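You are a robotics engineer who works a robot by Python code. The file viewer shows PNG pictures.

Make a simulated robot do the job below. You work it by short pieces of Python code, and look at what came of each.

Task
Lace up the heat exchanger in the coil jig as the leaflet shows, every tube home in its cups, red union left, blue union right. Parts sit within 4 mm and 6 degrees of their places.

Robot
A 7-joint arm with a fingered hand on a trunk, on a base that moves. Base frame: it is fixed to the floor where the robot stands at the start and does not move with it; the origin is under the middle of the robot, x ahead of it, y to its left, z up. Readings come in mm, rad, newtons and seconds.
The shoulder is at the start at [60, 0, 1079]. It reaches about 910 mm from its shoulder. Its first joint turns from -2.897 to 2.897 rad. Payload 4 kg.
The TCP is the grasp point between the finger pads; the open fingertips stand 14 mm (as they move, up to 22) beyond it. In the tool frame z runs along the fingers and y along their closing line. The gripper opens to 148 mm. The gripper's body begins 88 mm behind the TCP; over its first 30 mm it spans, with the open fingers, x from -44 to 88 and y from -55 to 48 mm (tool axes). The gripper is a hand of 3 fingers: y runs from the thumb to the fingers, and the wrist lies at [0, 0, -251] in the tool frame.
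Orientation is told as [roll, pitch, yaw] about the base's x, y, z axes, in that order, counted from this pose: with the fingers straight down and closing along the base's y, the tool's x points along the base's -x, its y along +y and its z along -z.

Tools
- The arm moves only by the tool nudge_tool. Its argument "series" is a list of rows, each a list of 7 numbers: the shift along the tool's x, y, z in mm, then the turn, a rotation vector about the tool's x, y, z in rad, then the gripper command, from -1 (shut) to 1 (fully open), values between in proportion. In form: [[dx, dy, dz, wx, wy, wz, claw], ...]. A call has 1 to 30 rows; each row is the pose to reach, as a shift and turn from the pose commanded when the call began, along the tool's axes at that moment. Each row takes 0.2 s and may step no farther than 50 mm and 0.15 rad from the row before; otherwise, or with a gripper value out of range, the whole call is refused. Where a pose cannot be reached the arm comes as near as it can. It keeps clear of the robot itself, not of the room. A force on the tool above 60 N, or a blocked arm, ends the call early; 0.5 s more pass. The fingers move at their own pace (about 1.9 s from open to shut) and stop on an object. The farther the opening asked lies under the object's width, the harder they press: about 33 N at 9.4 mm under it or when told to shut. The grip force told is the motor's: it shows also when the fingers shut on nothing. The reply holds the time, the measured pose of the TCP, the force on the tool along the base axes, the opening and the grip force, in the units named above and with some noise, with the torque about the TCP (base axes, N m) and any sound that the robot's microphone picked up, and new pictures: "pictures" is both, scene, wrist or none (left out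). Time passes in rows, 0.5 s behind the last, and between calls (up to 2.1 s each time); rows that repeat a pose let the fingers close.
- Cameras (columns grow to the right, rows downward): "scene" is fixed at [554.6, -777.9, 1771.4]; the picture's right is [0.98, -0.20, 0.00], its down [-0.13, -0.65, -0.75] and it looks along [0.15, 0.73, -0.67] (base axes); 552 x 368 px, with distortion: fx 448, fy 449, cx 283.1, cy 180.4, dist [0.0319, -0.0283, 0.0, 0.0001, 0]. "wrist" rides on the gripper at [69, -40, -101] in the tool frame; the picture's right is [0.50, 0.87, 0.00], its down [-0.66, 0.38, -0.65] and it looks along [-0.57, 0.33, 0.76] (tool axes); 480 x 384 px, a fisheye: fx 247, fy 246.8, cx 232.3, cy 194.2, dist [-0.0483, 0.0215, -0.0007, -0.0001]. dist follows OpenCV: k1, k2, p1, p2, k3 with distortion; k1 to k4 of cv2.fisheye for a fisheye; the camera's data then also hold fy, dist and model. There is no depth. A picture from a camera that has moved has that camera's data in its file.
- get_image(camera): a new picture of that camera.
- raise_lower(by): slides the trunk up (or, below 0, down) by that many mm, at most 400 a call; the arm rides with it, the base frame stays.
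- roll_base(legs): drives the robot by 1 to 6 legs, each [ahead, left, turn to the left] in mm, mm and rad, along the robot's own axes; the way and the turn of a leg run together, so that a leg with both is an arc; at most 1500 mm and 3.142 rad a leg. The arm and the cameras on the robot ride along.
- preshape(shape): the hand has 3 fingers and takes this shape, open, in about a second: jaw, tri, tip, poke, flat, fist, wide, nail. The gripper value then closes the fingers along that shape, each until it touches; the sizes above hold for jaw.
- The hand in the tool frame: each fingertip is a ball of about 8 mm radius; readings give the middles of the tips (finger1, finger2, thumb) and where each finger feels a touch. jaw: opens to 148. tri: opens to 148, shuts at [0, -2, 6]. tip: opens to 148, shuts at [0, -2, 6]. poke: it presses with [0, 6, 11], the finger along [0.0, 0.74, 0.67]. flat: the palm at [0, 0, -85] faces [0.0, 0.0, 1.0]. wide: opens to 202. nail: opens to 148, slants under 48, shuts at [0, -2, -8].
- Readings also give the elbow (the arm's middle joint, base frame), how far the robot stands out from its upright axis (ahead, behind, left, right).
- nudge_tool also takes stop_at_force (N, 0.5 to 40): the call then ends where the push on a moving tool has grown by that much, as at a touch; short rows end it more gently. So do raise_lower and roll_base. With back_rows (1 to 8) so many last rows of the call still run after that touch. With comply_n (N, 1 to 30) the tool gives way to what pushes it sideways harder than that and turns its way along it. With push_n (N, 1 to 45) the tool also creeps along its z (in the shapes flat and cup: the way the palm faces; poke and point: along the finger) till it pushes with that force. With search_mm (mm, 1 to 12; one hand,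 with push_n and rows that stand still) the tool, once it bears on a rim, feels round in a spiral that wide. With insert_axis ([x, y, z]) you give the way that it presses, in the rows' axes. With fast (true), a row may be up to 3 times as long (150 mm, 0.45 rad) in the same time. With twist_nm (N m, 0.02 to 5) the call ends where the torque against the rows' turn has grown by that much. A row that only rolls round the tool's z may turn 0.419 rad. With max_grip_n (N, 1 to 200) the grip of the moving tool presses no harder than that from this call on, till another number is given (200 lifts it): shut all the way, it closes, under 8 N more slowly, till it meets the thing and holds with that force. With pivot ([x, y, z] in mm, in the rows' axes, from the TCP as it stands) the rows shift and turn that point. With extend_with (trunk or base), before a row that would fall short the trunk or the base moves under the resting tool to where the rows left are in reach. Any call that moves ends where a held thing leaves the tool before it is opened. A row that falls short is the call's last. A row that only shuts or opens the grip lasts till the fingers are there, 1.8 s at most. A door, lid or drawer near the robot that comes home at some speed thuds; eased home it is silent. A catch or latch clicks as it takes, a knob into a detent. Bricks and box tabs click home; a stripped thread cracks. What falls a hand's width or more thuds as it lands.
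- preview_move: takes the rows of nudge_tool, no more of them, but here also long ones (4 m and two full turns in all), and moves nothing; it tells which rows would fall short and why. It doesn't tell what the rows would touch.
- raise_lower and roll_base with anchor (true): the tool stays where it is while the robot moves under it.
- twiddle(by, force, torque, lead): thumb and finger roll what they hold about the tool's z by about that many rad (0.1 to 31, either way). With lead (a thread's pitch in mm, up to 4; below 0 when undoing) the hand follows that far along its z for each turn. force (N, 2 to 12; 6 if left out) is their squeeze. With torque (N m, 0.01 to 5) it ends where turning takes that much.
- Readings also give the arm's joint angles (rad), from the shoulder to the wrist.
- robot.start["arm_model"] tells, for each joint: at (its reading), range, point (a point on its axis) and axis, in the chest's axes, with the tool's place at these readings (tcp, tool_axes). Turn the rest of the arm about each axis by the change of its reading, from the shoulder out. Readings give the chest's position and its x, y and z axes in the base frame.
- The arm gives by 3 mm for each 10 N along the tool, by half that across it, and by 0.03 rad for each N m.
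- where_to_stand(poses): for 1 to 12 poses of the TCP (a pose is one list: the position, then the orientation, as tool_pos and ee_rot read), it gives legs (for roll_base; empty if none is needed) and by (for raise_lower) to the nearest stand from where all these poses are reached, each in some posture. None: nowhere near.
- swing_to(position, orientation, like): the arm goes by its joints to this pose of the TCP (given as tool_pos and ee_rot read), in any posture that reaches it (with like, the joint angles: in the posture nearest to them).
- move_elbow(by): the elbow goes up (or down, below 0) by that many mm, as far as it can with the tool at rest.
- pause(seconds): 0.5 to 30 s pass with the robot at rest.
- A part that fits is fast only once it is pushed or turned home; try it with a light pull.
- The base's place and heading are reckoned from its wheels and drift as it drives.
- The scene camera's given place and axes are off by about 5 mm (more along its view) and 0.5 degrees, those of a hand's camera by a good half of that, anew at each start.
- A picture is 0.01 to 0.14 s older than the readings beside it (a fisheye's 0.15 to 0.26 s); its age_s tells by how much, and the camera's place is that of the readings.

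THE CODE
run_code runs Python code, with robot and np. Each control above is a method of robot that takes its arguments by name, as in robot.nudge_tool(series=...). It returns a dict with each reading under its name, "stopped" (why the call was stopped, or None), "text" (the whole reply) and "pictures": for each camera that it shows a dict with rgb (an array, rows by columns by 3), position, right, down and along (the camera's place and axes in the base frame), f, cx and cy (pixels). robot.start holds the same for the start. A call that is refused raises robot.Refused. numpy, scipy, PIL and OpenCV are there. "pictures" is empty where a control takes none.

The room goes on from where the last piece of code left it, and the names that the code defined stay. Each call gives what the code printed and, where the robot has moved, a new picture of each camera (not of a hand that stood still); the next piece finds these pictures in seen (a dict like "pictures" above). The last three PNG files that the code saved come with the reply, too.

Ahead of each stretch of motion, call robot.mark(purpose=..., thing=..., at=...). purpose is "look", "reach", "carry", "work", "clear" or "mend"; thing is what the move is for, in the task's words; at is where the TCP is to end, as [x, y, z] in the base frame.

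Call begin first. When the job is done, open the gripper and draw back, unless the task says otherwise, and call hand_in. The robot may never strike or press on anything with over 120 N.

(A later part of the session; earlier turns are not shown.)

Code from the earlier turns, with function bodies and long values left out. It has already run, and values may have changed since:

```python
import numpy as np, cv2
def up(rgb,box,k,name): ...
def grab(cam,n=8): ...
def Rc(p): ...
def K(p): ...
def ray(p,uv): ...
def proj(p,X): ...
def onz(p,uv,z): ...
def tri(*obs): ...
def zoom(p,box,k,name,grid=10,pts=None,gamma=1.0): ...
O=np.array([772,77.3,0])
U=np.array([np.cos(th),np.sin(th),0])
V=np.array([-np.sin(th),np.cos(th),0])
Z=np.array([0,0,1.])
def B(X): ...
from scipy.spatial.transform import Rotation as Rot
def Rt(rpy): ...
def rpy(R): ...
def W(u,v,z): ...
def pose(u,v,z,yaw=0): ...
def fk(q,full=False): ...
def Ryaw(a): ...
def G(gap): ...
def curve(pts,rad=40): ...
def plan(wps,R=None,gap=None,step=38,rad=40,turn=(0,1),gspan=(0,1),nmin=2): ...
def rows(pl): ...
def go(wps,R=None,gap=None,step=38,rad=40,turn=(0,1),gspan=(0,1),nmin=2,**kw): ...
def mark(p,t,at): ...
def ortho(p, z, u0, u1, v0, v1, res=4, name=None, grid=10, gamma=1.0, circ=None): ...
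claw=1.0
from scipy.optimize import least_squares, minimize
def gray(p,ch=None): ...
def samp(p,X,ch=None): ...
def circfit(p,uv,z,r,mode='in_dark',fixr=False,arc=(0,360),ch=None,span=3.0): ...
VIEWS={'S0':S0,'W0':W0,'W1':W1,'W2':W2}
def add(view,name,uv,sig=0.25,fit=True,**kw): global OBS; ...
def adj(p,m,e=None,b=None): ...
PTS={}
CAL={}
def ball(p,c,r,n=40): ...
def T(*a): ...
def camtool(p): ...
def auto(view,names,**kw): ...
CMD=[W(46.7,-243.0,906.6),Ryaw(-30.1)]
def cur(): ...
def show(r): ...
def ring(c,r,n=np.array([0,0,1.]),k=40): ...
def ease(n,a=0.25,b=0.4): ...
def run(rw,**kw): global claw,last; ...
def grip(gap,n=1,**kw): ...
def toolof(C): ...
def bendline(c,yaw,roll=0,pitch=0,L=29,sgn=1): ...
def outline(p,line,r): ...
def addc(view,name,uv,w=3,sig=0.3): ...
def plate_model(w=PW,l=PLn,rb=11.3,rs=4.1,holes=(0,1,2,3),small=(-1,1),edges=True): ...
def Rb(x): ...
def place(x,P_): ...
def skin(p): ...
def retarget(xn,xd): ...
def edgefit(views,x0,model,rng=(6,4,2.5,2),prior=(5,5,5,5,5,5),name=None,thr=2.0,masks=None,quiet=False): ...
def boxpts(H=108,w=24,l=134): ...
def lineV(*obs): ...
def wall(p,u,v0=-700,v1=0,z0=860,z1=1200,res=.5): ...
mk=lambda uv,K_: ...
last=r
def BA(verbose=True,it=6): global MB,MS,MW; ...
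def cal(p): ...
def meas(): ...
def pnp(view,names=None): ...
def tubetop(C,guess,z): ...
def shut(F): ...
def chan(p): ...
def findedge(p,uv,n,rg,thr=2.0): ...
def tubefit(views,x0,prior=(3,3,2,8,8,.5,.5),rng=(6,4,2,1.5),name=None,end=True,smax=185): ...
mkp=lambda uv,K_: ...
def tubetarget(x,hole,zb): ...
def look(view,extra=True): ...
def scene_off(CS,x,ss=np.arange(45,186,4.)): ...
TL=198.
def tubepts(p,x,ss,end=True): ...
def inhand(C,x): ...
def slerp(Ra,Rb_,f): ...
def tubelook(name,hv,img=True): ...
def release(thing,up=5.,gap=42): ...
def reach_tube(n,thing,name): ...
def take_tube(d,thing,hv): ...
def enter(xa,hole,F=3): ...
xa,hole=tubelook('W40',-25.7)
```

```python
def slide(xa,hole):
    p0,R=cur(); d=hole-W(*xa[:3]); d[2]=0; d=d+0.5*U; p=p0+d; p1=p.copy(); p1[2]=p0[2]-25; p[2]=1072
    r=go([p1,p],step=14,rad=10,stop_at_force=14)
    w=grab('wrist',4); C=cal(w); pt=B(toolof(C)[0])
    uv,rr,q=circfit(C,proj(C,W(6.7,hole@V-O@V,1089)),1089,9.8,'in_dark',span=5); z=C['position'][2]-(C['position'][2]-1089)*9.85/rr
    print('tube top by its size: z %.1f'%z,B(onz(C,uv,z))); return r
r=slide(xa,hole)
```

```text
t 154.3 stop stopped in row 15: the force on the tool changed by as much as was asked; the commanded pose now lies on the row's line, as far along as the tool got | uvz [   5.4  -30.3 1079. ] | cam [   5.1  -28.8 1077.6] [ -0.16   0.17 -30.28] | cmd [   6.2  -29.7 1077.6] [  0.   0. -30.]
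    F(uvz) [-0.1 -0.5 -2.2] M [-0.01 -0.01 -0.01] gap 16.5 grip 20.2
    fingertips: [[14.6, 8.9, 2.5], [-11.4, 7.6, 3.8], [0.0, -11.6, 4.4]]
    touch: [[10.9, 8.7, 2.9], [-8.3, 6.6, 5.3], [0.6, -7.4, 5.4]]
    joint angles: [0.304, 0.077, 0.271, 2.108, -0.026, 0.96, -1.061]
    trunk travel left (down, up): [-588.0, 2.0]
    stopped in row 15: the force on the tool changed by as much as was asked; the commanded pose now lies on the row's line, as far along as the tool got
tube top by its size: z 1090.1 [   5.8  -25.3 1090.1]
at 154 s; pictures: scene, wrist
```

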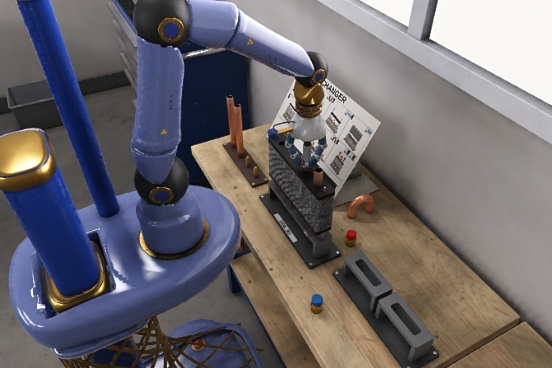

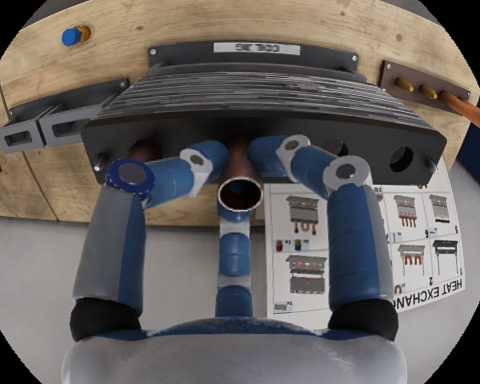

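```python
def release(thing,gap=42):
    mark('clear',thing,CMD[0]+[0,0,40])
    return grip(gap,max_grip_n=40)
release('second tube')
def reach_tube(n,thing,name):
    T_=PTS[n].copy(); g=T_+0.4*U-0.2*V; g[2]=1017; mark('reach',thing,g)
    p0=cur()[0]; a=p0.copy(); a[2]=1122; b=g.copy(); b[2]=1122
    go([a,b,g],R=Ryaw(-30),gap=40,step=44,rad=[18,55],turn=(.1,.6),gspan=(.5,1))
    w=grab('wrist',4); VIEWS[name]=w; C=cal(w); X=tubetop(C,T_,1027.1); d=X-toolof(C)[0]; d[2]=0; print('off',round(d@U,1),round(d@V,1)); return d
d=reach_tube('T3','third tube','W41')
```

```text
t 155.8 stop None | uvz [   5.4  -30.2 1078.8] | cam [   5.1  -28.6 1077.4] [ -0.11   0.23 -30.28] | cmd [   6.2  -29.7 1077.6] [  0.   0. -30.]
    F(uvz) [ 0.5 -0.5  0.1] M [-0.02 -0.    0.  ] gap 43.1 grip 0.1
    mean force: [0.32, 0.23, 0.22]
    fingertips: [[26.7, 14.9, 5.7], [-24.7, 15.0, 6.0], [-0.2, -29.1, 5.9]]
    joint angles: [0.305, 0.079, 0.271, 2.108, -0.024, 0.96, -1.063]
    trunk travel left (down, up): [-588.0, 2.0]
t 159.5 stop None | uvz [ -13.9  365.5 1018. ] | cam [ -12.6  366.2 1018.2] [ -0.13   0.26 -30.23] | cmd [ -10.8  365.2 1017. ] [  0.   0. -30.]
    F(uvz) [-1.   0.3 -0.1] M [-0.04  0.01  0.01] gap 40.1 grip 0.1
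    fingertips: [[23.8, 13.8, 4.8], [-24.3, 14.6, 5.3], [0.5, -27.8, 6.0]]
    joint angles: [-0.492, 0.623, 0.515, 1.583, -0.34, 1.026, 0.063]
    trunk travel left (down, up): [-588.0, 2.0]
top [ -14.4  365.1 1027.1] r 9.73 q 8.0
off -1.8 -1.2
at 160 s; pictures: scene, wrist
```

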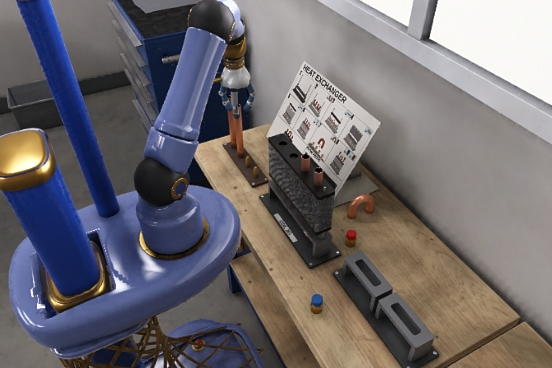

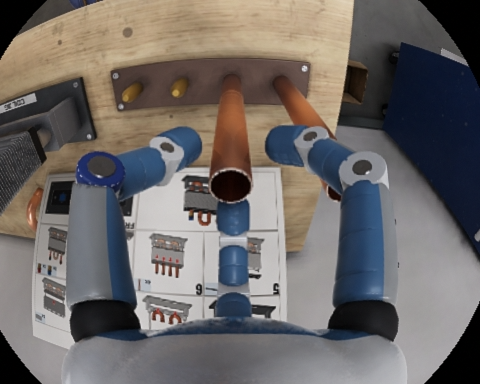

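```python
take_tube(-0.6*U-0.6*V,'third tube',34.3)
xa,hole=tubelook('W42',34.3)
```

```text
t 161.5 stop None | uvz [ -13.9  363.5 1018.2] | cam [ -11.4  366.2 1017.6] [ -0.02   0.17 -30.19] | cmd [ -11.4  364.6 1017. ] [  0.   0. -30.]
    F(uvz) [-0.2 -0.2 -0.4] M [ 0.   -0.02 -0.03] gap 19.5 grip 20.0
    mean force: [-0.3, 0.0, -0.06]
    fingertips: [[14.9, 8.9, 5.4], [-14.1, 6.6, 5.4], [-0.1, -13.9, 4.4]]
    touch: [[11.1, 6.3, 6.0], [-8.2, 5.6, 4.8], [0.5, -9.1, 4.6]]
    joint angles: [-0.49, 0.621, 0.515, 1.587, -0.34, 1.025, 0.063]
    trunk travel left (down, up): [-588.0, 2.0]
t 166.2 stop None | uvz [   6.6   33.8 1245.5] | cam [   6.2   33.5 1244.9] [ -0.02   0.26 -30.2 ] | cmd [   8.    33.3 1245. ] [  0.   0. -30.]
    F(uvz) [-0.2 -0.6 -2.3] M [-0.02  0.01  0.01] gap 19.0 grip 20.1
    mean force: [0.34, -0.32, -1.1]
    fingertips: [[14.9, 8.9, 5.4], [-13.0, 7.2, 5.2], [-0.1, -12.7, 4.3]]
    touch: [[11.4, 7.1, 5.3], [-8.2, 6.8, 4.6], [1.5, -7.8, 4.0]]
    joint angles: [0.14, -0.03, 0.265, 1.691, 0.009, 1.48, -0.916]
    trunk travel left (down, up): [-588.0, 2.0]
W42 tool by picture [   8.    32.6 1245.6] [ -0.     0.18 -30.31] given [   6.2   33.5 1244.9] res 0.13
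pose [   6.      3.75 1052.09    0.02   -0.02   -0.24] n [239] med 0.47 sd [0.16 0.19 0.26 0.1  0.1  0.1 ]
tube [   9.76   36.05 1254.27    6.07   31.07   10.95   10.38] n [115] med 0.23 sd [0.55 0.1  0.67 0.7  0.21 0.14 0.48]
scene: offset to its right (mm) at top -2.3 bottom 0.6 rms 0.75
in hand (ahead,left,down): top [ 1.7  3.5 -8.6] end [ -1.4  -1.8 189.4]
hole [   6.1   33.8 1052.1]
at 166 s; pictures: scene, wrist, a.png
```

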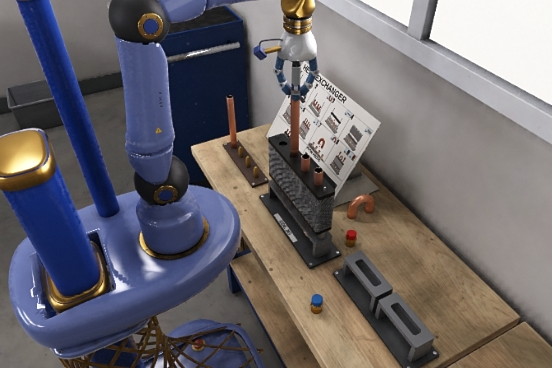

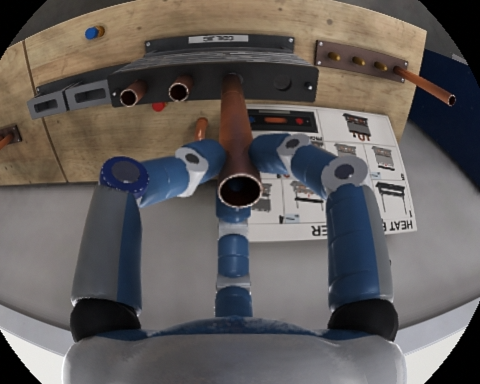

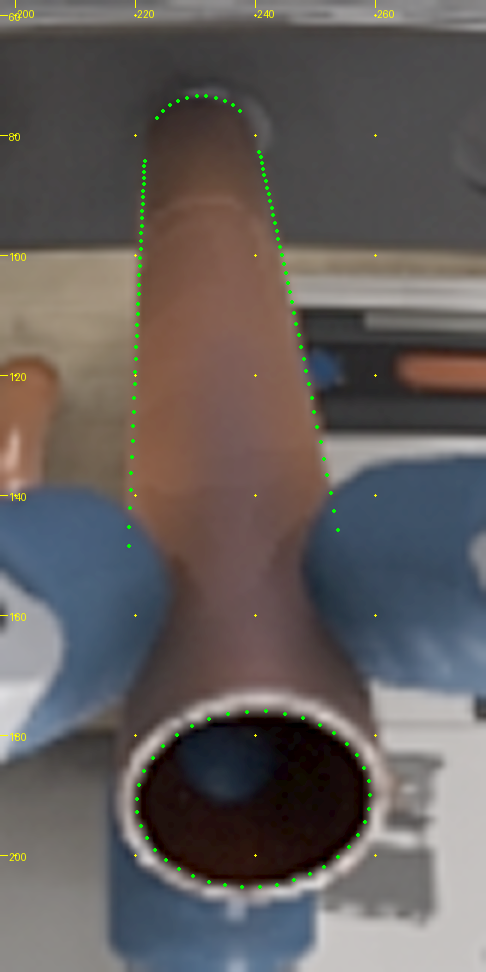

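```python
xa[0]-=1.2
r=enter(xa,W(6.3,34.1,1052))
xa,hole=tubelook('W43',34.3)
if not r['stopped']:
    hole=W(6.4,34.3,1052); r=slide(xa,hole)
```

```text
t 169.3 stop None | uvz [   4.5   31.5 1207.7] | cam [   6.    32.6 1209.4] [ -0.15   0.16 -30.25] | cmd [   5.7   31.3 1207.7] [  0.   0. -30.]
    F(uvz) [ 0.2  0.2 -1. ] M [0.02 0.02 0.  ] gap 18.5 grip 20.0
    fingertips: [[14.9, 8.9, 5.4], [-13.0, 7.2, 5.2], [0.3, -12.9, 5.0]]
    touch: [[10.6, 8.1, 4.7], [-9.2, 6.8, 5.3], [1.2, -8.1, 5.0]]
    joint angles: [0.138, -0.031, 0.26, 1.806, 0.01, 1.367, -0.923]
    trunk travel left (down, up): [-588.0, 2.0]
W43 tool by picture [   6.3   31.9 1208.5] [ -0.17   0.13 -30.33] given [   6.    32.6 1209.4] res 0.2
pose [   6.13    4.73 1052.12    0.01   -0.01   -0.15] n [213] med 0.33 sd [0.15 0.18 0.24 0.1  0.1  0.09]
tube [   7.43   34.84 1217.47    2.39   34.6    10.94   10.4 ] n [91] med 0.21 sd [0.66 0.11 0.8  3.25 0.28 0.27 0.5 ]
scene: offset to its right (mm) at top -0.9 bottom 2.7 rms 1.17
in hand (ahead,left,down): top [ 1.1  2.9 -9. ] end [ -3.3   3.  189. ]
hole [   6.2   34.7 1052.1]
t 175.6 stop stopped in row 14: the force on the tool changed by as much as was asked; the commanded pose now lies on the row's line, as far along as the tool got | uvz [   4.    32.7 1079.4] | cam [   7.    31.7 1078.3] [ -0.08   0.15 -30.21] | cmd [   5.2   30.8 1078.2] [  0.   0. -30.]
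    F(uvz) [0.6 0.1 1.4] M [-0.   -0.04  0.02] gap 18.9 grip 20.1
    fingertips: [[12.8, 7.9, 2.5], [-10.8, 8.4, 3.4], [-0.3, -12.0, 4.3]]
    touch: [[9.9, 6.8, 3.2], [-9.5, 6.7, 4.5], [1.7, -9.3, 3.3]]
    joint angles: [0.119, 0.082, 0.26, 2.098, -0.024, 0.963, -0.888]
    trunk travel left (down, up): [-588.0, 2.0]
    stopped in row 14: the force on the tool changed by as much as was asked; the commanded pose now lies on the row's line, as far along as the tool got
tube top by its size: z 1089.5 [   7.5   34.1 1089.5]
at 176 s; pictures: scene, wrist, a.png
```

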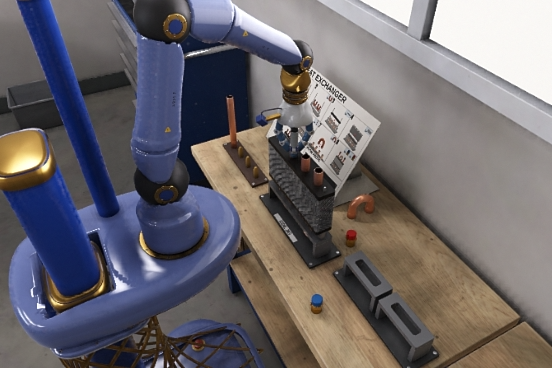

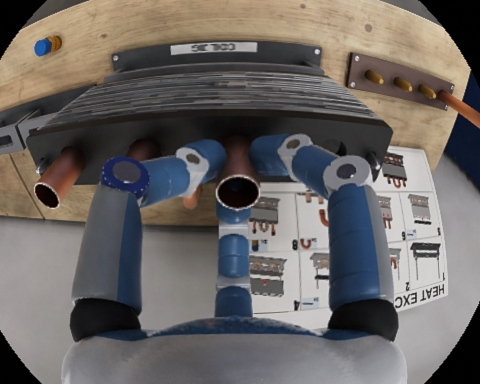

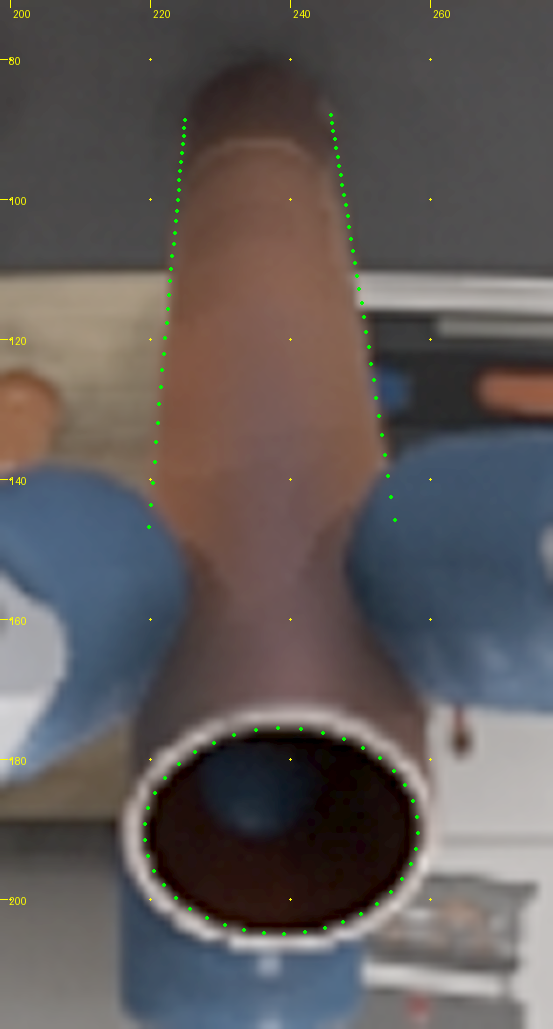

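```python
release('third tube')
d=reach_tube('T4','fourth tube','W44')
```

```text
t 177.2 stop None | uvz [   4.4   30.8 1079.2] | cam [   5.8   31.3 1078.7] [  0.03   0.24 -30.24] | cmd [   5.2   30.8 1078.2] [  0.   0. -30.]
    F(uvz) [-0.3 -0.3  0.7] M [0.01 0.01 0.  ] gap 42.1 grip 0.1
    mean force: [0.09, 0.7, 0.65]
    fingertips: [[24.9, 15.0, 5.7], [-24.2, 13.8, 6.3], [0.0, -27.6, 6.0]]
    joint angles: [0.12, 0.082, 0.258, 2.1, -0.024, 0.963, -0.89]
    trunk travel left (down, up): [-588.0, 2.0]
t 180.9 stop None | uvz [ -12.1  424.8 1018.8] | cam [  -9.3  426.6 1018.5] [ -0.12   0.22 -30.2 ] | cmd [ -10.5  425.5 1017. ] [  0.   0. -30.]
    F(uvz) [-1.1  0.   0.6] M [-0.01  0.01  0.  ] gap 41.3 grip 0.0
    fingertips: [[24.9, 15.0, 5.7], [-25.2, 14.0, 6.5], [0.0, -27.6, 6.0]]
    joint angles: [-0.653, 0.747, 0.443, 1.342, -0.326, 1.126, 0.093]
    trunk travel left (down, up): [-588.0, 2.0]
top [ -11.   426.1 1027.1] r 9.81 q 7.6
off -1.7 -0.4
at 181 s; pictures: scene, wrist
```

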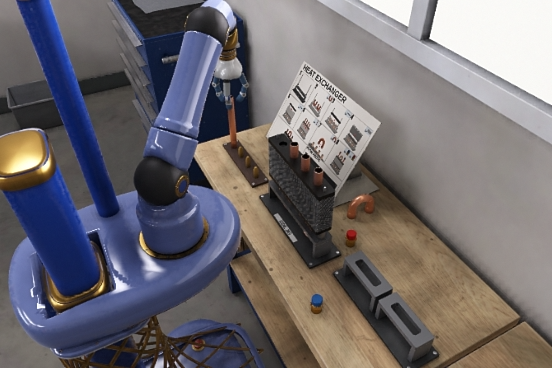

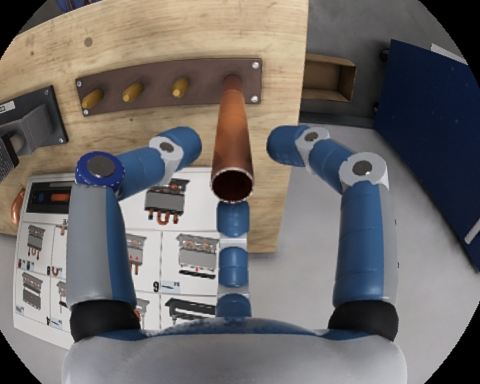

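```python
take_tube(-0.5*U-0.3*V,'fourth tube',94.3)
xa,hole=tubelook('W45',94.3)
```

```text
t 182.8 stop None | uvz [ -12.   424.8 1018.4] | cam [  -9.2  426.5 1018.1] [ -0.14   0.21 -30.19] | cmd [ -11.   425.2 1017. ] [  0.   0. -30.]
    F(uvz) [0.1 0.3 0.2] M [ 0.03 -0.04  0.02] gap 18.6 grip 13.8
    mean force: [-0.28, -0.22, -0.11]
    fingertips: [[13.1, 8.0, 4.8], [-12.9, 9.1, 5.2], [-0.4, -16.5, 4.8]]
    touch: [[9.3, 3.7, 5.7], [-10.3, 4.6, 5.1], [-0.7, -11.5, 5.0]]
    joint angles: [-0.653, 0.747, 0.443, 1.342, -0.326, 1.126, 0.093]
    trunk travel left (down, up): [-588.0, 2.0]
t 187.3 stop None | uvz [   7.3   91.4 1245.7] | cam [   7.8   92.7 1246.5] [ -0.11   0.25 -30.17] | cmd [   8.    93.3 1245. ] [  0.   0. -30.]
    F(uvz) [ 0.1  0.4 -1.3] M [-0.01  0.01 -0.01] gap 19.0 grip 20.0
    mean force: [0.08, -0.33, -1.42]
    fingertips: [[12.0, 5.9, 4.6], [-13.8, 7.5, 5.1], [-0.4, -16.4, 5.2]]
    touch: [[9.0, 1.9, 5.3], [-10.2, 3.7, 5.3], [-1.9, -12.6, 5.1]]
    joint angles: [-0.023, 0.012, 0.272, 1.649, -0.002, 1.484, -0.747]
    trunk travel left (down, up): [-588.0, 2.0]
W45 tool by picture [   8.7   91.6 1245.4] [ -0.09   0.22 -30.31] given [   7.8   92.7 1246.5] res 0.19
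pose [   6.3     3.96 1052.08   -0.02   -0.01   -0.42] n [236] med 0.49 sd [0.16 0.22 0.27 0.1  0.1  0.12]
tube [  10.16   88.44 1253.85    8.83   94.65   11.17   10.35] n [118] med 0.24 sd [0.55 0.11 0.67 0.77 0.22 0.14 0.48]
scene: offset to its right (mm) at top -1.4 bottom 1.1 rms 0.92
in hand (ahead,left,down): top [ 1.4 -3.1 -8.5] end [  0.8   3.  189.5]
hole [   7.   94. 1052.]
at 187 s; pictures: scene, wrist, a.png
```

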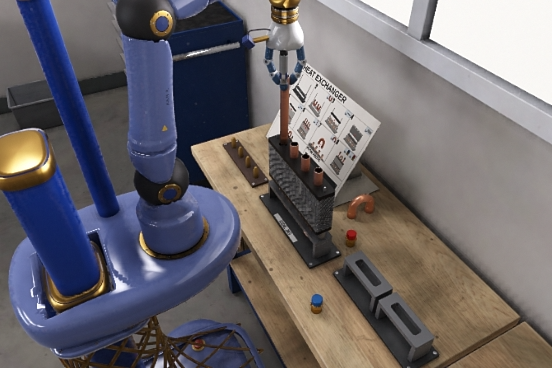

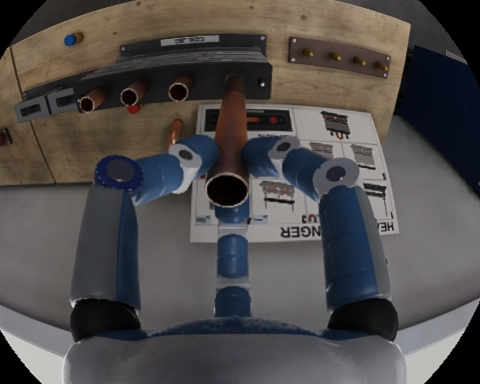

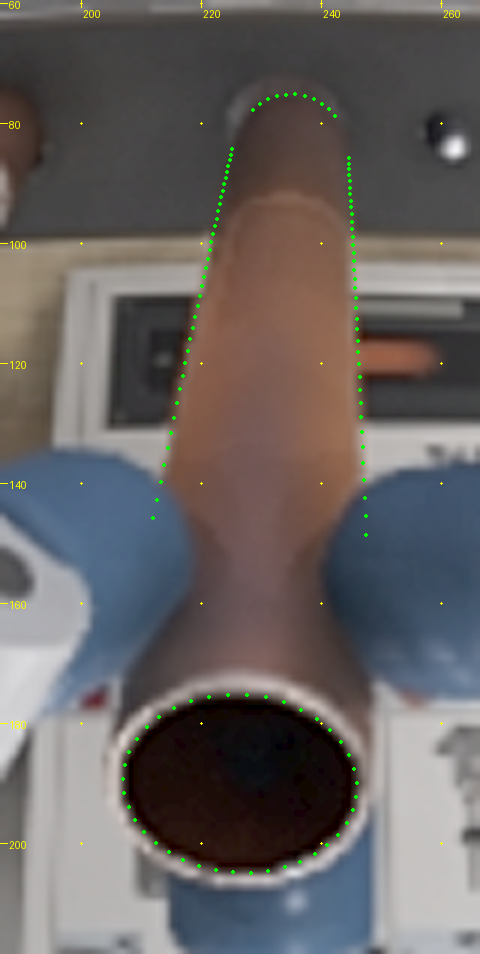

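```python
xa[0]-=1.2
r=enter(xa,W(6.7,94.0,1052))
xa,hole=tubelook('W46',94.3)
if not r['stopped']:
    hole=W(6.5,94.3,1052); r=slide(xa,hole)
```

```text
t 190.3 stop None | uvz [   5.6   98.5 1207.8] | cam [   5.8  100.1 1208.1] [ -0.22   0.21 -30.28] | cmd [   5.7   98.9 1208.1] [  0.   0. -30.]
    F(uvz) [-0.5 -0.5 -0.6] M [-0.03  0.01  0.01] gap 18.9 grip 20.2
    fingertips: [[12.0, 5.9, 4.6], [-13.8, 7.5, 5.1], [-0.6, -16.9, 4.7]]
    touch: [[8.6, 3.4, 4.7], [-11.5, 4.3, 4.9], [-0.4, -12.7, 4.4]]
    joint angles: [-0.037, 0.016, 0.283, 1.758, -0.003, 1.372, -0.723]
    trunk travel left (down, up): [-588.0, 2.0]
W46 tool by picture [   6.8   99.7 1208.9] [ -0.21   0.15 -30.3 ] given [   5.8  100.1 1208.1] res 0.06
pose [   6.36    4.89 1051.99   -0.01    0.     -0.08] n [234] med 0.4 sd [0.15 0.19 0.26 0.1  0.1  0.11]
tube [   7.98   97.57 1217.59    6.9    94.75   11.06   10.4 ] n [94] med 0.25 sd [0.67 0.11 0.82 3.3  0.27 0.28 0.5 ]
scene: offset to its right (mm) at top -1.5 bottom 1.3 rms 0.96
in hand (ahead,left,down): top [ 1.1 -2.2 -8.7] end [  0.8  -4.6 189.3]
hole [   6.5   94.9 1052. ]
t 196.6 stop stopped in row 15: the force on the tool changed by as much as was asked; the commanded pose now lies on the row's line, as far along as the tool got | uvz [   3.7   94.  1080.2] | cam [   4.1   95.4 1080.6] [ -0.02   0.2  -30.2 ] | cmd [   4.8   95.6 1080.6] [  0.   0. -30.]
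    F(uvz) [ 0.4 -1.6  1.6] M [ 0.04 -0.03  0.01] gap 19.5 grip 20.0
    fingertips: [[15.4, 7.1, 6.1], [-14.4, 8.4, 5.0], [0.6, -14.6, 3.0]]
    touch: [[10.0, 4.2, 5.9], [-10.7, 4.8, 4.7], [0.2, -10.1, 4.4]]
    joint angles: [-0.045, 0.12, 0.276, 2.051, -0.037, 0.976, -0.702]
    trunk travel left (down, up): [-588.0, 2.0]
    stopped in row 15: the force on the tool changed by as much as was asked; the commanded pose now lies on the row's line, as far along as the tool got
tube top by its size: z 1091.6 [   4.2   96.5 1091.6]
at 197 s; pictures: scene, wrist, a.png
```

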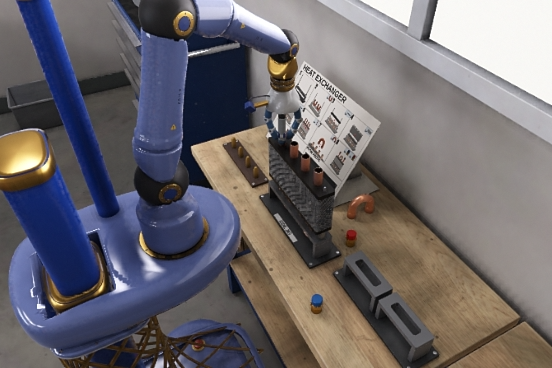

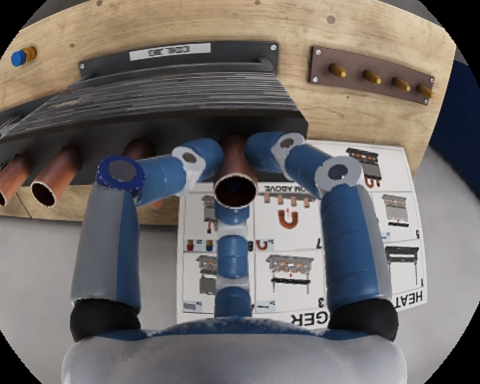

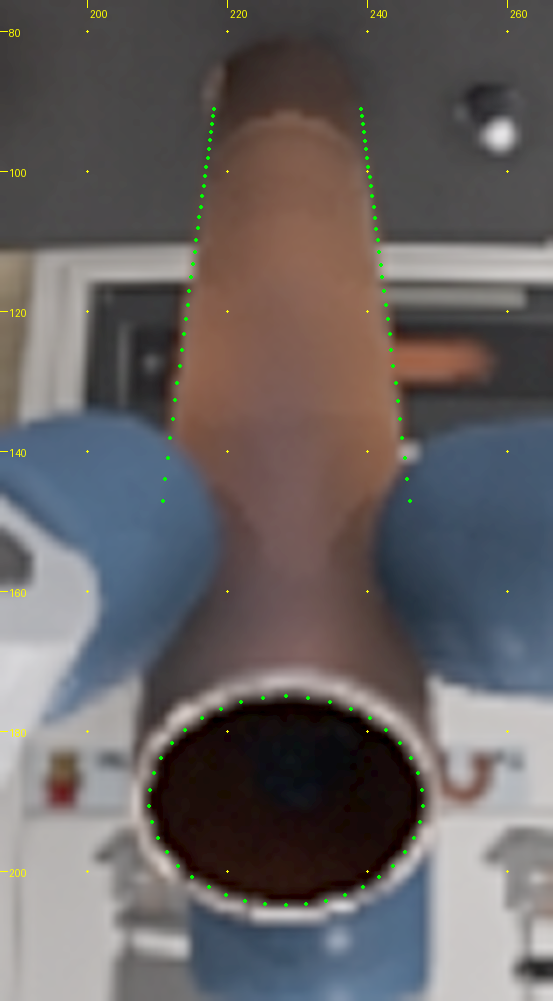

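```python
S47=grab('scene',6); CS=adj(S47,MS); VIEWS['S47']=S47
def archline(x,L=29,n=25,ends=0):
    t=np.linspace(0,np.pi,n); P_=np.r_[np.c_[np.zeros(4),-30+np.zeros(4),np.linspace(ends,L,5)[:4]],np.c_[0*t,-30*np.cos(t),L+30*np.sin(t)],np.c_[np.zeros(4),30+np.zeros(4),np.linspace(L,ends,5)[1:]]]
    return place(x,P_)
xb0=np.array([193,-45,819.5,0,0,86.])
C10=CAL['W10']; C33=look('W33')
for C,box,nm,k in [(CS,(335,180,390,225),'a.png',18),(C10,(145,215,200,305),'b.png',11)]:
    zoom(C,box,k,nm,grid=10,pts=outline(C,archline(xb0,ends=11),11))
zoom(CAL['W9'],(155,180,205,265),11,'c.png',grid=10,pts=outline(CAL['W9'],archline(xb0,ends=11),11))
print('leaflet BR',T(('W10',(209.5,212.5)),('W7',(267.5,213)),('W6',(257,177))),'TR',B(PTS['leafTR']))
```

```text
W33 tool by picture [   7.7  -85.9 1246.4] [ -0.12   0.11 -30.23] given [   6.9  -84.6 1247.6] res 1.03
leaflet BR (array([120.4,  14.4, 819.9]), [0.4, 1.1, 0.6]) TR [ 267.4   16.2 1083.7]
at 197 s; pictures: a.png, b.png, c.png
```

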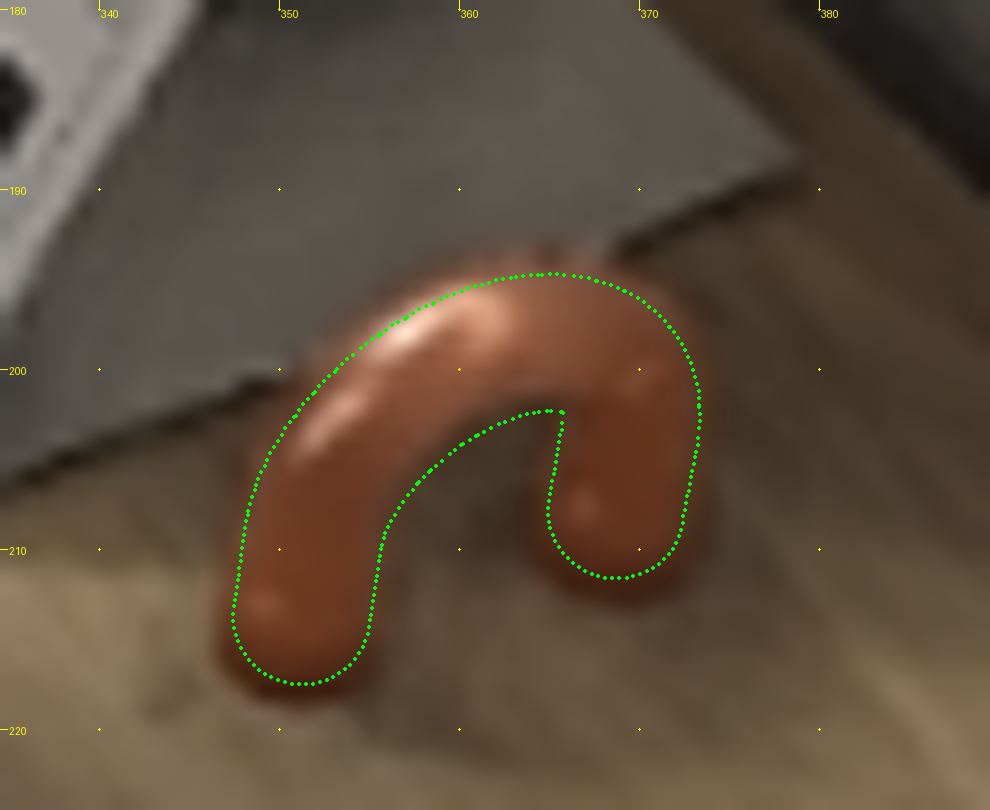

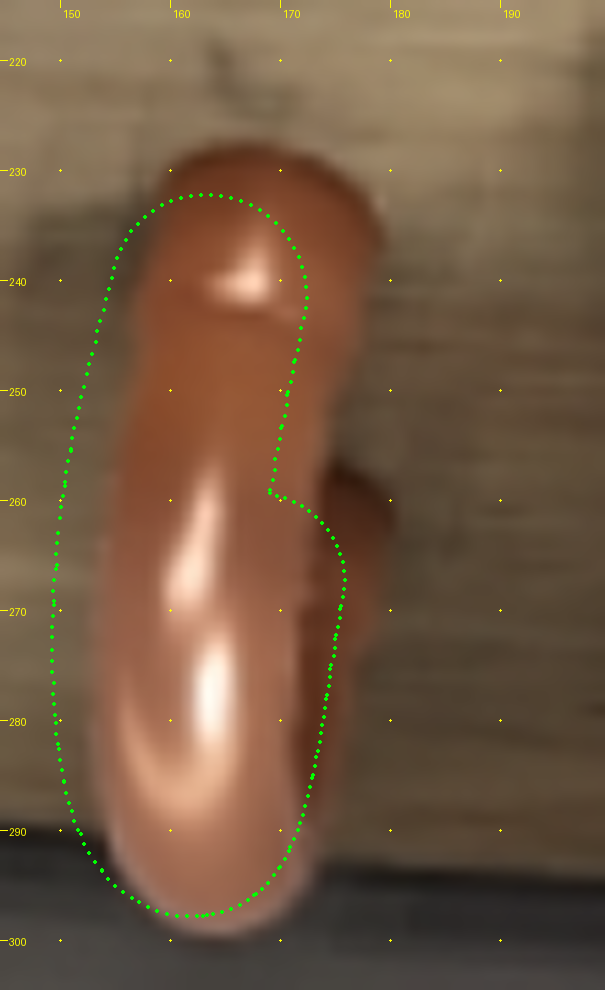

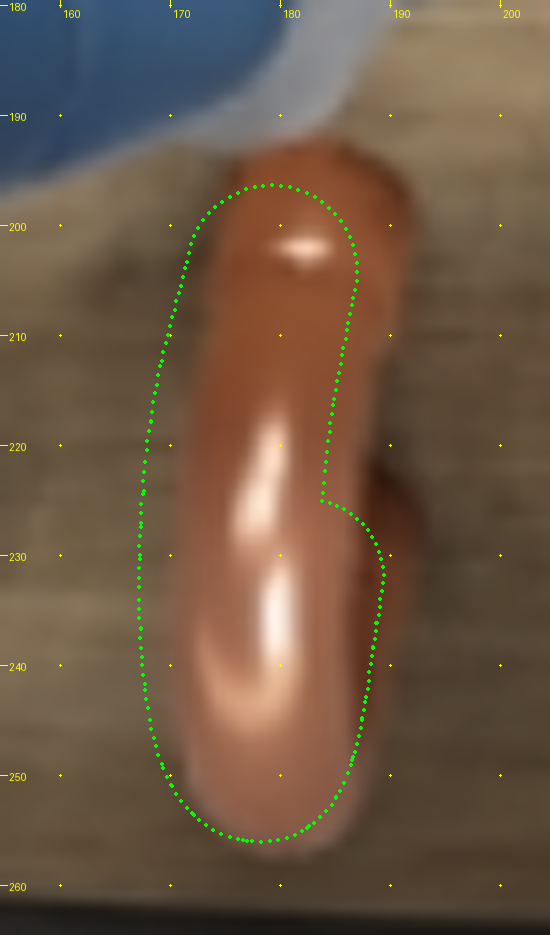

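```python
BP=dict(L=29.,r=11.,rc=12.3,rm=13.3)
def bend_sil(p,x,L=None,r=None):
    L=BP['L'] if L is None else L; r=BP['r'] if r is None else r
    t=np.linspace(0,np.pi,33); zs=np.arange(2,L-1,3.); rr=np.interp(zs,[0,5,17,20],[BP['rm'],BP['rc'],BP['rc'],r]); zs=zs[:9] if False else zs
    Cc=np.r_[np.c_[0*zs,-30+0*zs,zs],np.c_[0*t,-30*np.cos(t),L+30*np.sin(t)],np.c_[0*zs,30+0*zs,zs]]
    Tn=np.r_[np.tile([0,0,1.],(len(zs),1)),np.c_[0*t,np.sin(t),np.cos(t)],np.tile([0,0,1.],(len(zs),1))]; Rr=np.r_[rr,r+0*t,rr]
    Cw=place(x,Cc); Tw=Tn@Rb(x).T; w=p['position']-Cw; w=w-(w*Tw).sum(1,keepdims=True)*Tw; D=np.linalg.norm(w,axis=1,keepdims=True); e1=w/D; e2=np.cross(Tw,e1); c=np.clip(Rr[:,None]/D,0,.99)
    X=np.r_[Cw+Rr[:,None]*(c*e1+np.sqrt(1-c*c)*e2),Cw+Rr[:,None]*(c*e1-np.sqrt(1-c*c)*e2)]; Tg=np.r_[Tw,Tw]
    a=np.linspace(0,2*np.pi,30,endpoint=False)
    for sg in(-30,30):
        X=np.r_[X,place(x,np.c_[BP['rm']*np.cos(a),sg+BP['rm']*np.sin(a),0*a])]; Tg=np.r_[Tg,np.c_[-np.sin(a),np.cos(a),0*a]@Rb(x).T]
    return X,Tg,Cw,Tw,Rr
def bend_vis(p,X,Cw,Tw,Rr):
    d=X-p['position']; d/=np.linalg.norm(d,axis=1,keepdims=True); ok=np.ones(len(X),bool)
    for c,t,r in zip(Cw,Tw,Rr):
        s=((c-p['position'])@t)/(d@t+1e-9); q=p['position']+d*s[:,None]; ok&=~(np.linalg.norm(q-c,axis=1)<r-0.8)
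        if np.abs(t@Z)<0.8: ok&=np.linalg.norm(np.cross(d,c-p['position']),axis=1)>r-0.8
    return ok
def bendfit(views,x0,prior=(5,5,5,5,5,5),rng=(5,3,2,1.5),name=None,freeL=False,masks=None):
    x=np.r_[x0[:6],BP['L'],BP['r']].astype(float); x0=x.copy(); prior=np.r_[prior,(.4,.6) if freeL else (.01,.01)]
    for rg in rng:
        M=[]
        for vi,p in enumerate(views):
            X,Tg,Cw,Tw,Rr=bend_sil(p,x,*x[6:]); uv=proj(p,X); tg=proj(p,X+.3*Tg)-uv; tg/=np.linalg.norm(tg,axis=1,keepdims=True); n=np.c_[-tg[:,1],tg[:,0]]
            m,ok=findedge(p,uv,n,rg if p['model']=='fisheye' else min(rg,2)); ok&=bend_vis(p,X,Cw,Tw,Rr)
            if masks and masks[vi]: ok&=masks[vi](uv)
            M.append((p,m,ok,n))
        def e(x): return np.concatenate([((proj(p,bend_sil(p,x,*x[6:])[0][:len(m)])-m)*n).sum(1)[ok] for p,m,ok,n in M])
        def f(x): r=e(x)/.4; return np.r_[0.5*np.sign(r)*np.sqrt(np.log1p(r*r)),(x-x0)/prior]
        res=least_squares(f,x,bounds=([-np.inf]*6+[27.1,9],[np.inf]*6+[29.99,13])); x=res.x
    print('bend',x.round(2),'n',[int(m[2].sum()) for m in M],'med',np.median(np.abs(e(x))).round(2),'sd',np.sqrt(np.diag(np.linalg.inv(res.jac.T@res.jac))).round(2)[:6])
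    for (p,m,ok,n),nm in zip(M,name or []):
        if not nm: continue
        uv=proj(p,bend_sil(p,x,*x[6:])[0])[ok]; b=(max(0,int(uv[:,0].min())-15),max(0,int(uv[:,1].min())-15),int(uv[:,0].max())+15,int(uv[:,1].max())+15)
        zoom(p,b,int(1000/max(b[3]-b[1],b[2]-b[0])),nm,grid=20,pts=uv,gamma=0.7)
    return x
xb=bendfit([CS,CAL['W10'],CAL['W9'],CAL['W1'],CAL['W6']],[194,-40,819.5,0,0,86],prior=(5,5,1,.1,.1,5),name=['a.png','b.png',None,'c.png'],freeL=True)
```

```text
bend [195.39 -41.73 818.45  -0.     0.02  84.1   29.55  11.21] n [142, 91, 95, 123, 66] med 0.27 sd [0.27 0.12 0.33 0.1  0.09 0.23]
at 197 s; pictures: a.png, b.png, c.png
```

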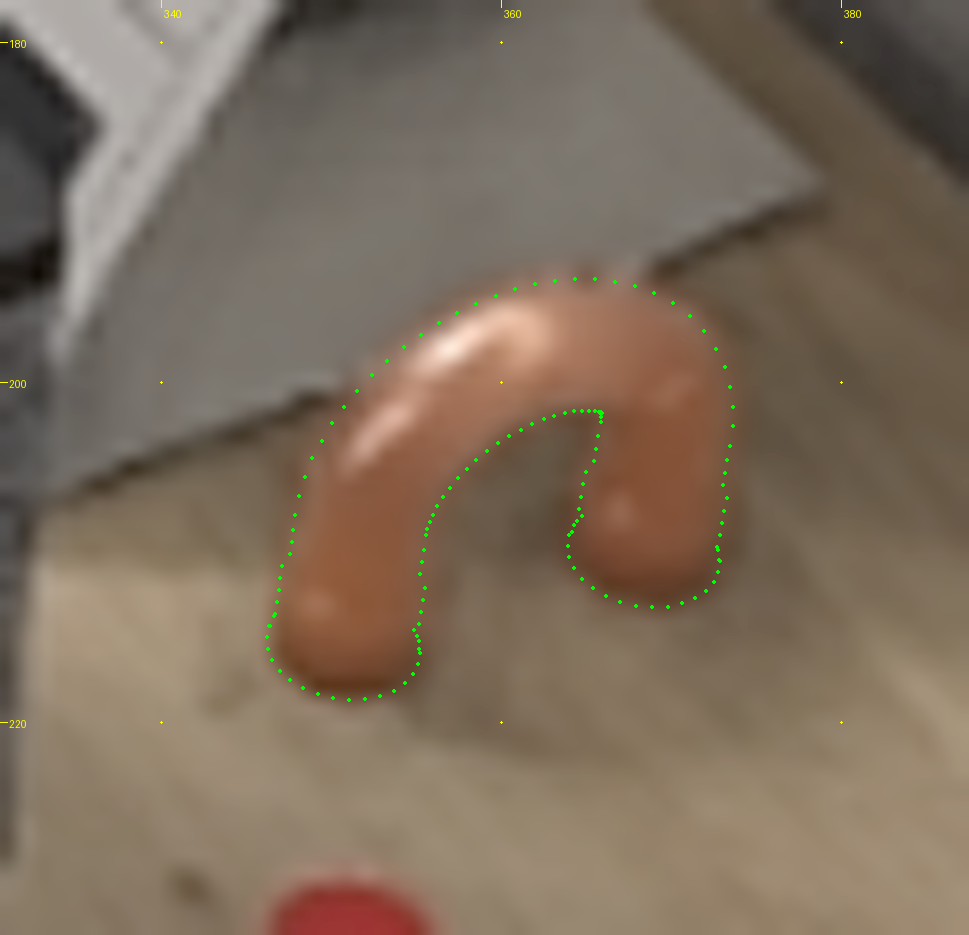

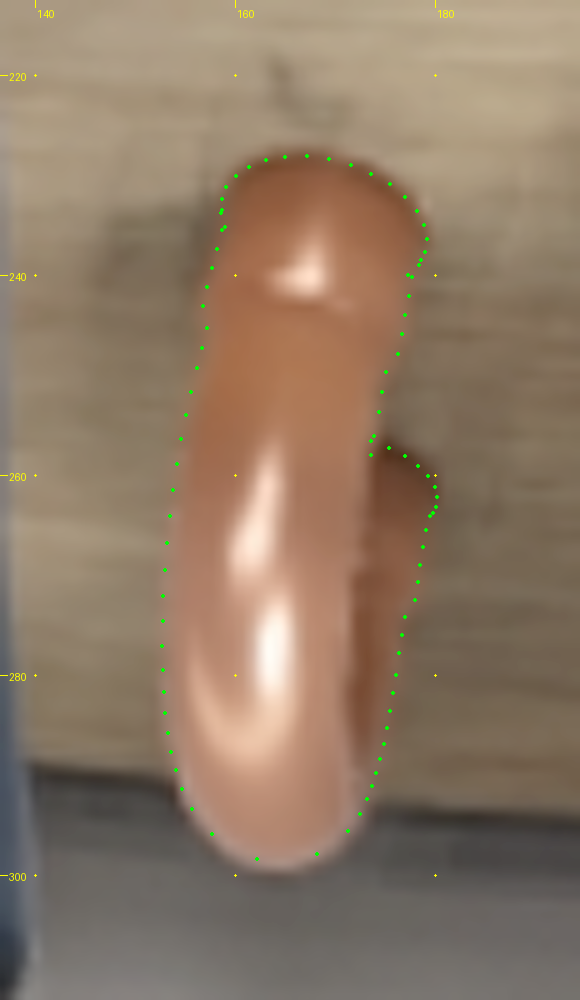

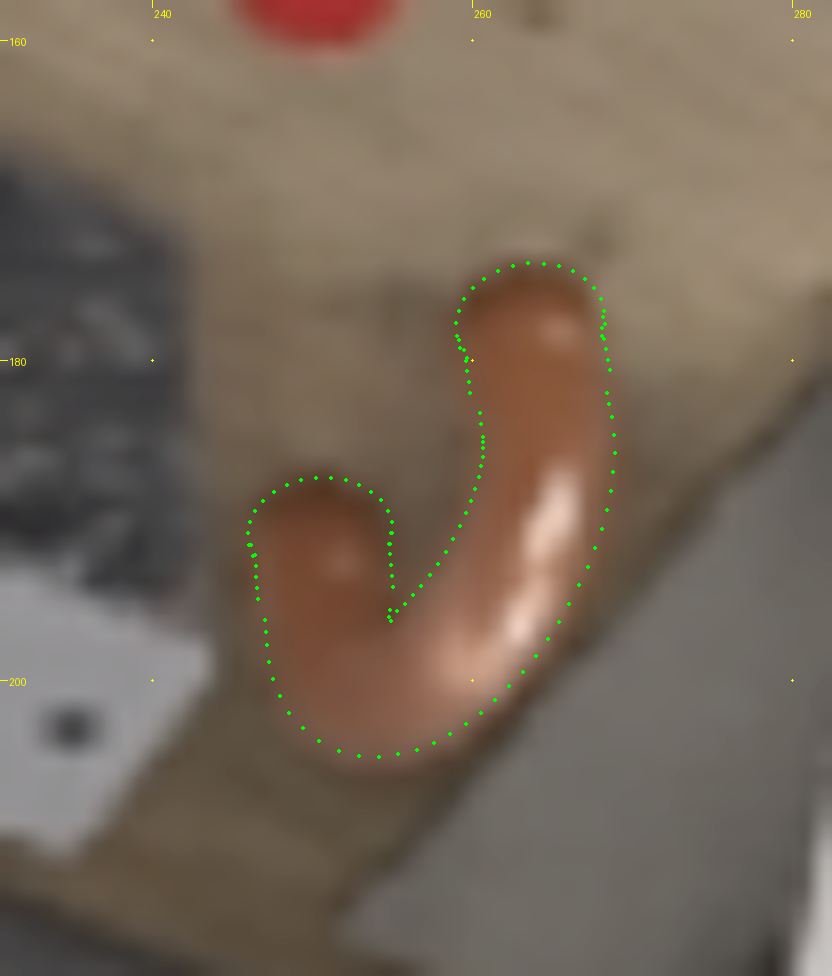

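```python
BP['L']=29.5
release('fourth tube')
def bend_grasp(x,tilt=24.):
    axis=Rb(x)[:,1]; Rg=Ryaw(x[5]-30); dd=Rg@np.array([-.866,.5,0]); 
    k=np.cross(-Z,dd); Rg=Rot.from_rotvec(np.radians(tilt)*k/np.linalg.norm(k)).as_matrix()@Rg
    apex=place(x,np.array([0,0,59.5])); return apex-Rg@(6.7*np.array([-.866,.5,0])+[0,0,3.]),Rg
pg,Rg=bend_grasp(xb); print(B(pg),np.round([Rg[:,2]@U,Rg[:,2]@V,Rg[2,2]],2))
a=CMD[0].copy(); a[2]=1140
pre=pg-45*Rg[:,2]
pl=plan([a,W(165,-130,1125),pg-130*Rg[:,2],pre],R=Rg,gap=62,step=40,rad=[25,90,50],turn=(.12,.85),gspan=(.15,.7))
print(len(pl)); t=robot.preview_move(series=rows(pl+[(pg,Rg,pl[-1][2])]))['text']; print(t)
if 'every row is in reach' in t:
    mark('reach','top bend',pg); run(rows(pl))
    W48=grab('wrist',4); S48=grab('scene',4); VIEWS['W48']=W48
    xb2=bendfit([cal(W48)],xb,prior=(3,3,1,.3,.3,2),name=['a.png'])
    zoom(S48,(300,130,440,260),7,'b.png')
```

```text
t 198.0 stop None | uvz [   4.1   95.1 1079.1] | cam [   4.    96.9 1080.2] [  0.02   0.12 -30.22] | cmd [   4.8   95.6 1080.6] [  0.   0. -30.]
    F(uvz) [-0.4 -0.6  0.3] M [0.02 0.02 0.  ] gap 41.8 grip 0.0
    mean force: [0.96, -0.35, 0.94]
    fingertips: [[25.5, 13.7, 5.1], [-24.4, 14.7, 6.0], [0.3, -29.2, 5.9]]
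    joint angles: [-0.045, 0.12, 0.278, 2.054, -0.038, 0.974, -0.698]
    trunk travel left (down, up): [-588.0, 2.0]
[194.6 -49.  878. ] [ 0.04  0.4  -0.91]
22
every row is in reach
fingertips at the last pose, as now bent (base frame): [[948.0, 69.0, 865.0], [965.0, 113.0, 883.0], [997.0, 78.0, 865.0]]
t 202.5 stop None | uvz [190.7 -66.  918.3] | cam [191.2 -65.6 917.4] [ 12.94 -20.44  51.66] | cmd [192.8 -67.2 919.1] [ 12.55 -20.62  51.8 ]
    F(uvz) [0.  0.4 0.2] M [-0.02 -0.03 -0.02] gap 61.0 grip 0.0
    fingertips: [[34.4, 18.8, 6.8], [-34.2, 19.7, 6.2], [-0.4, -39.1, 5.9]]
    joint angles: [0.592, 0.941, 0.482, 1.433, 0.038, 0.906, -2.815]
    trunk travel left (down, up): [-588.0, 2.0]
bend [195.57 -38.46 818.08   0.01   0.19  83.99  29.5   11.  ] n [132] med 0.39 sd [0.14 0.42 0.35 0.26 0.28 0.53]
at 203 s; pictures: scene, wrist, a.png, b.png
```

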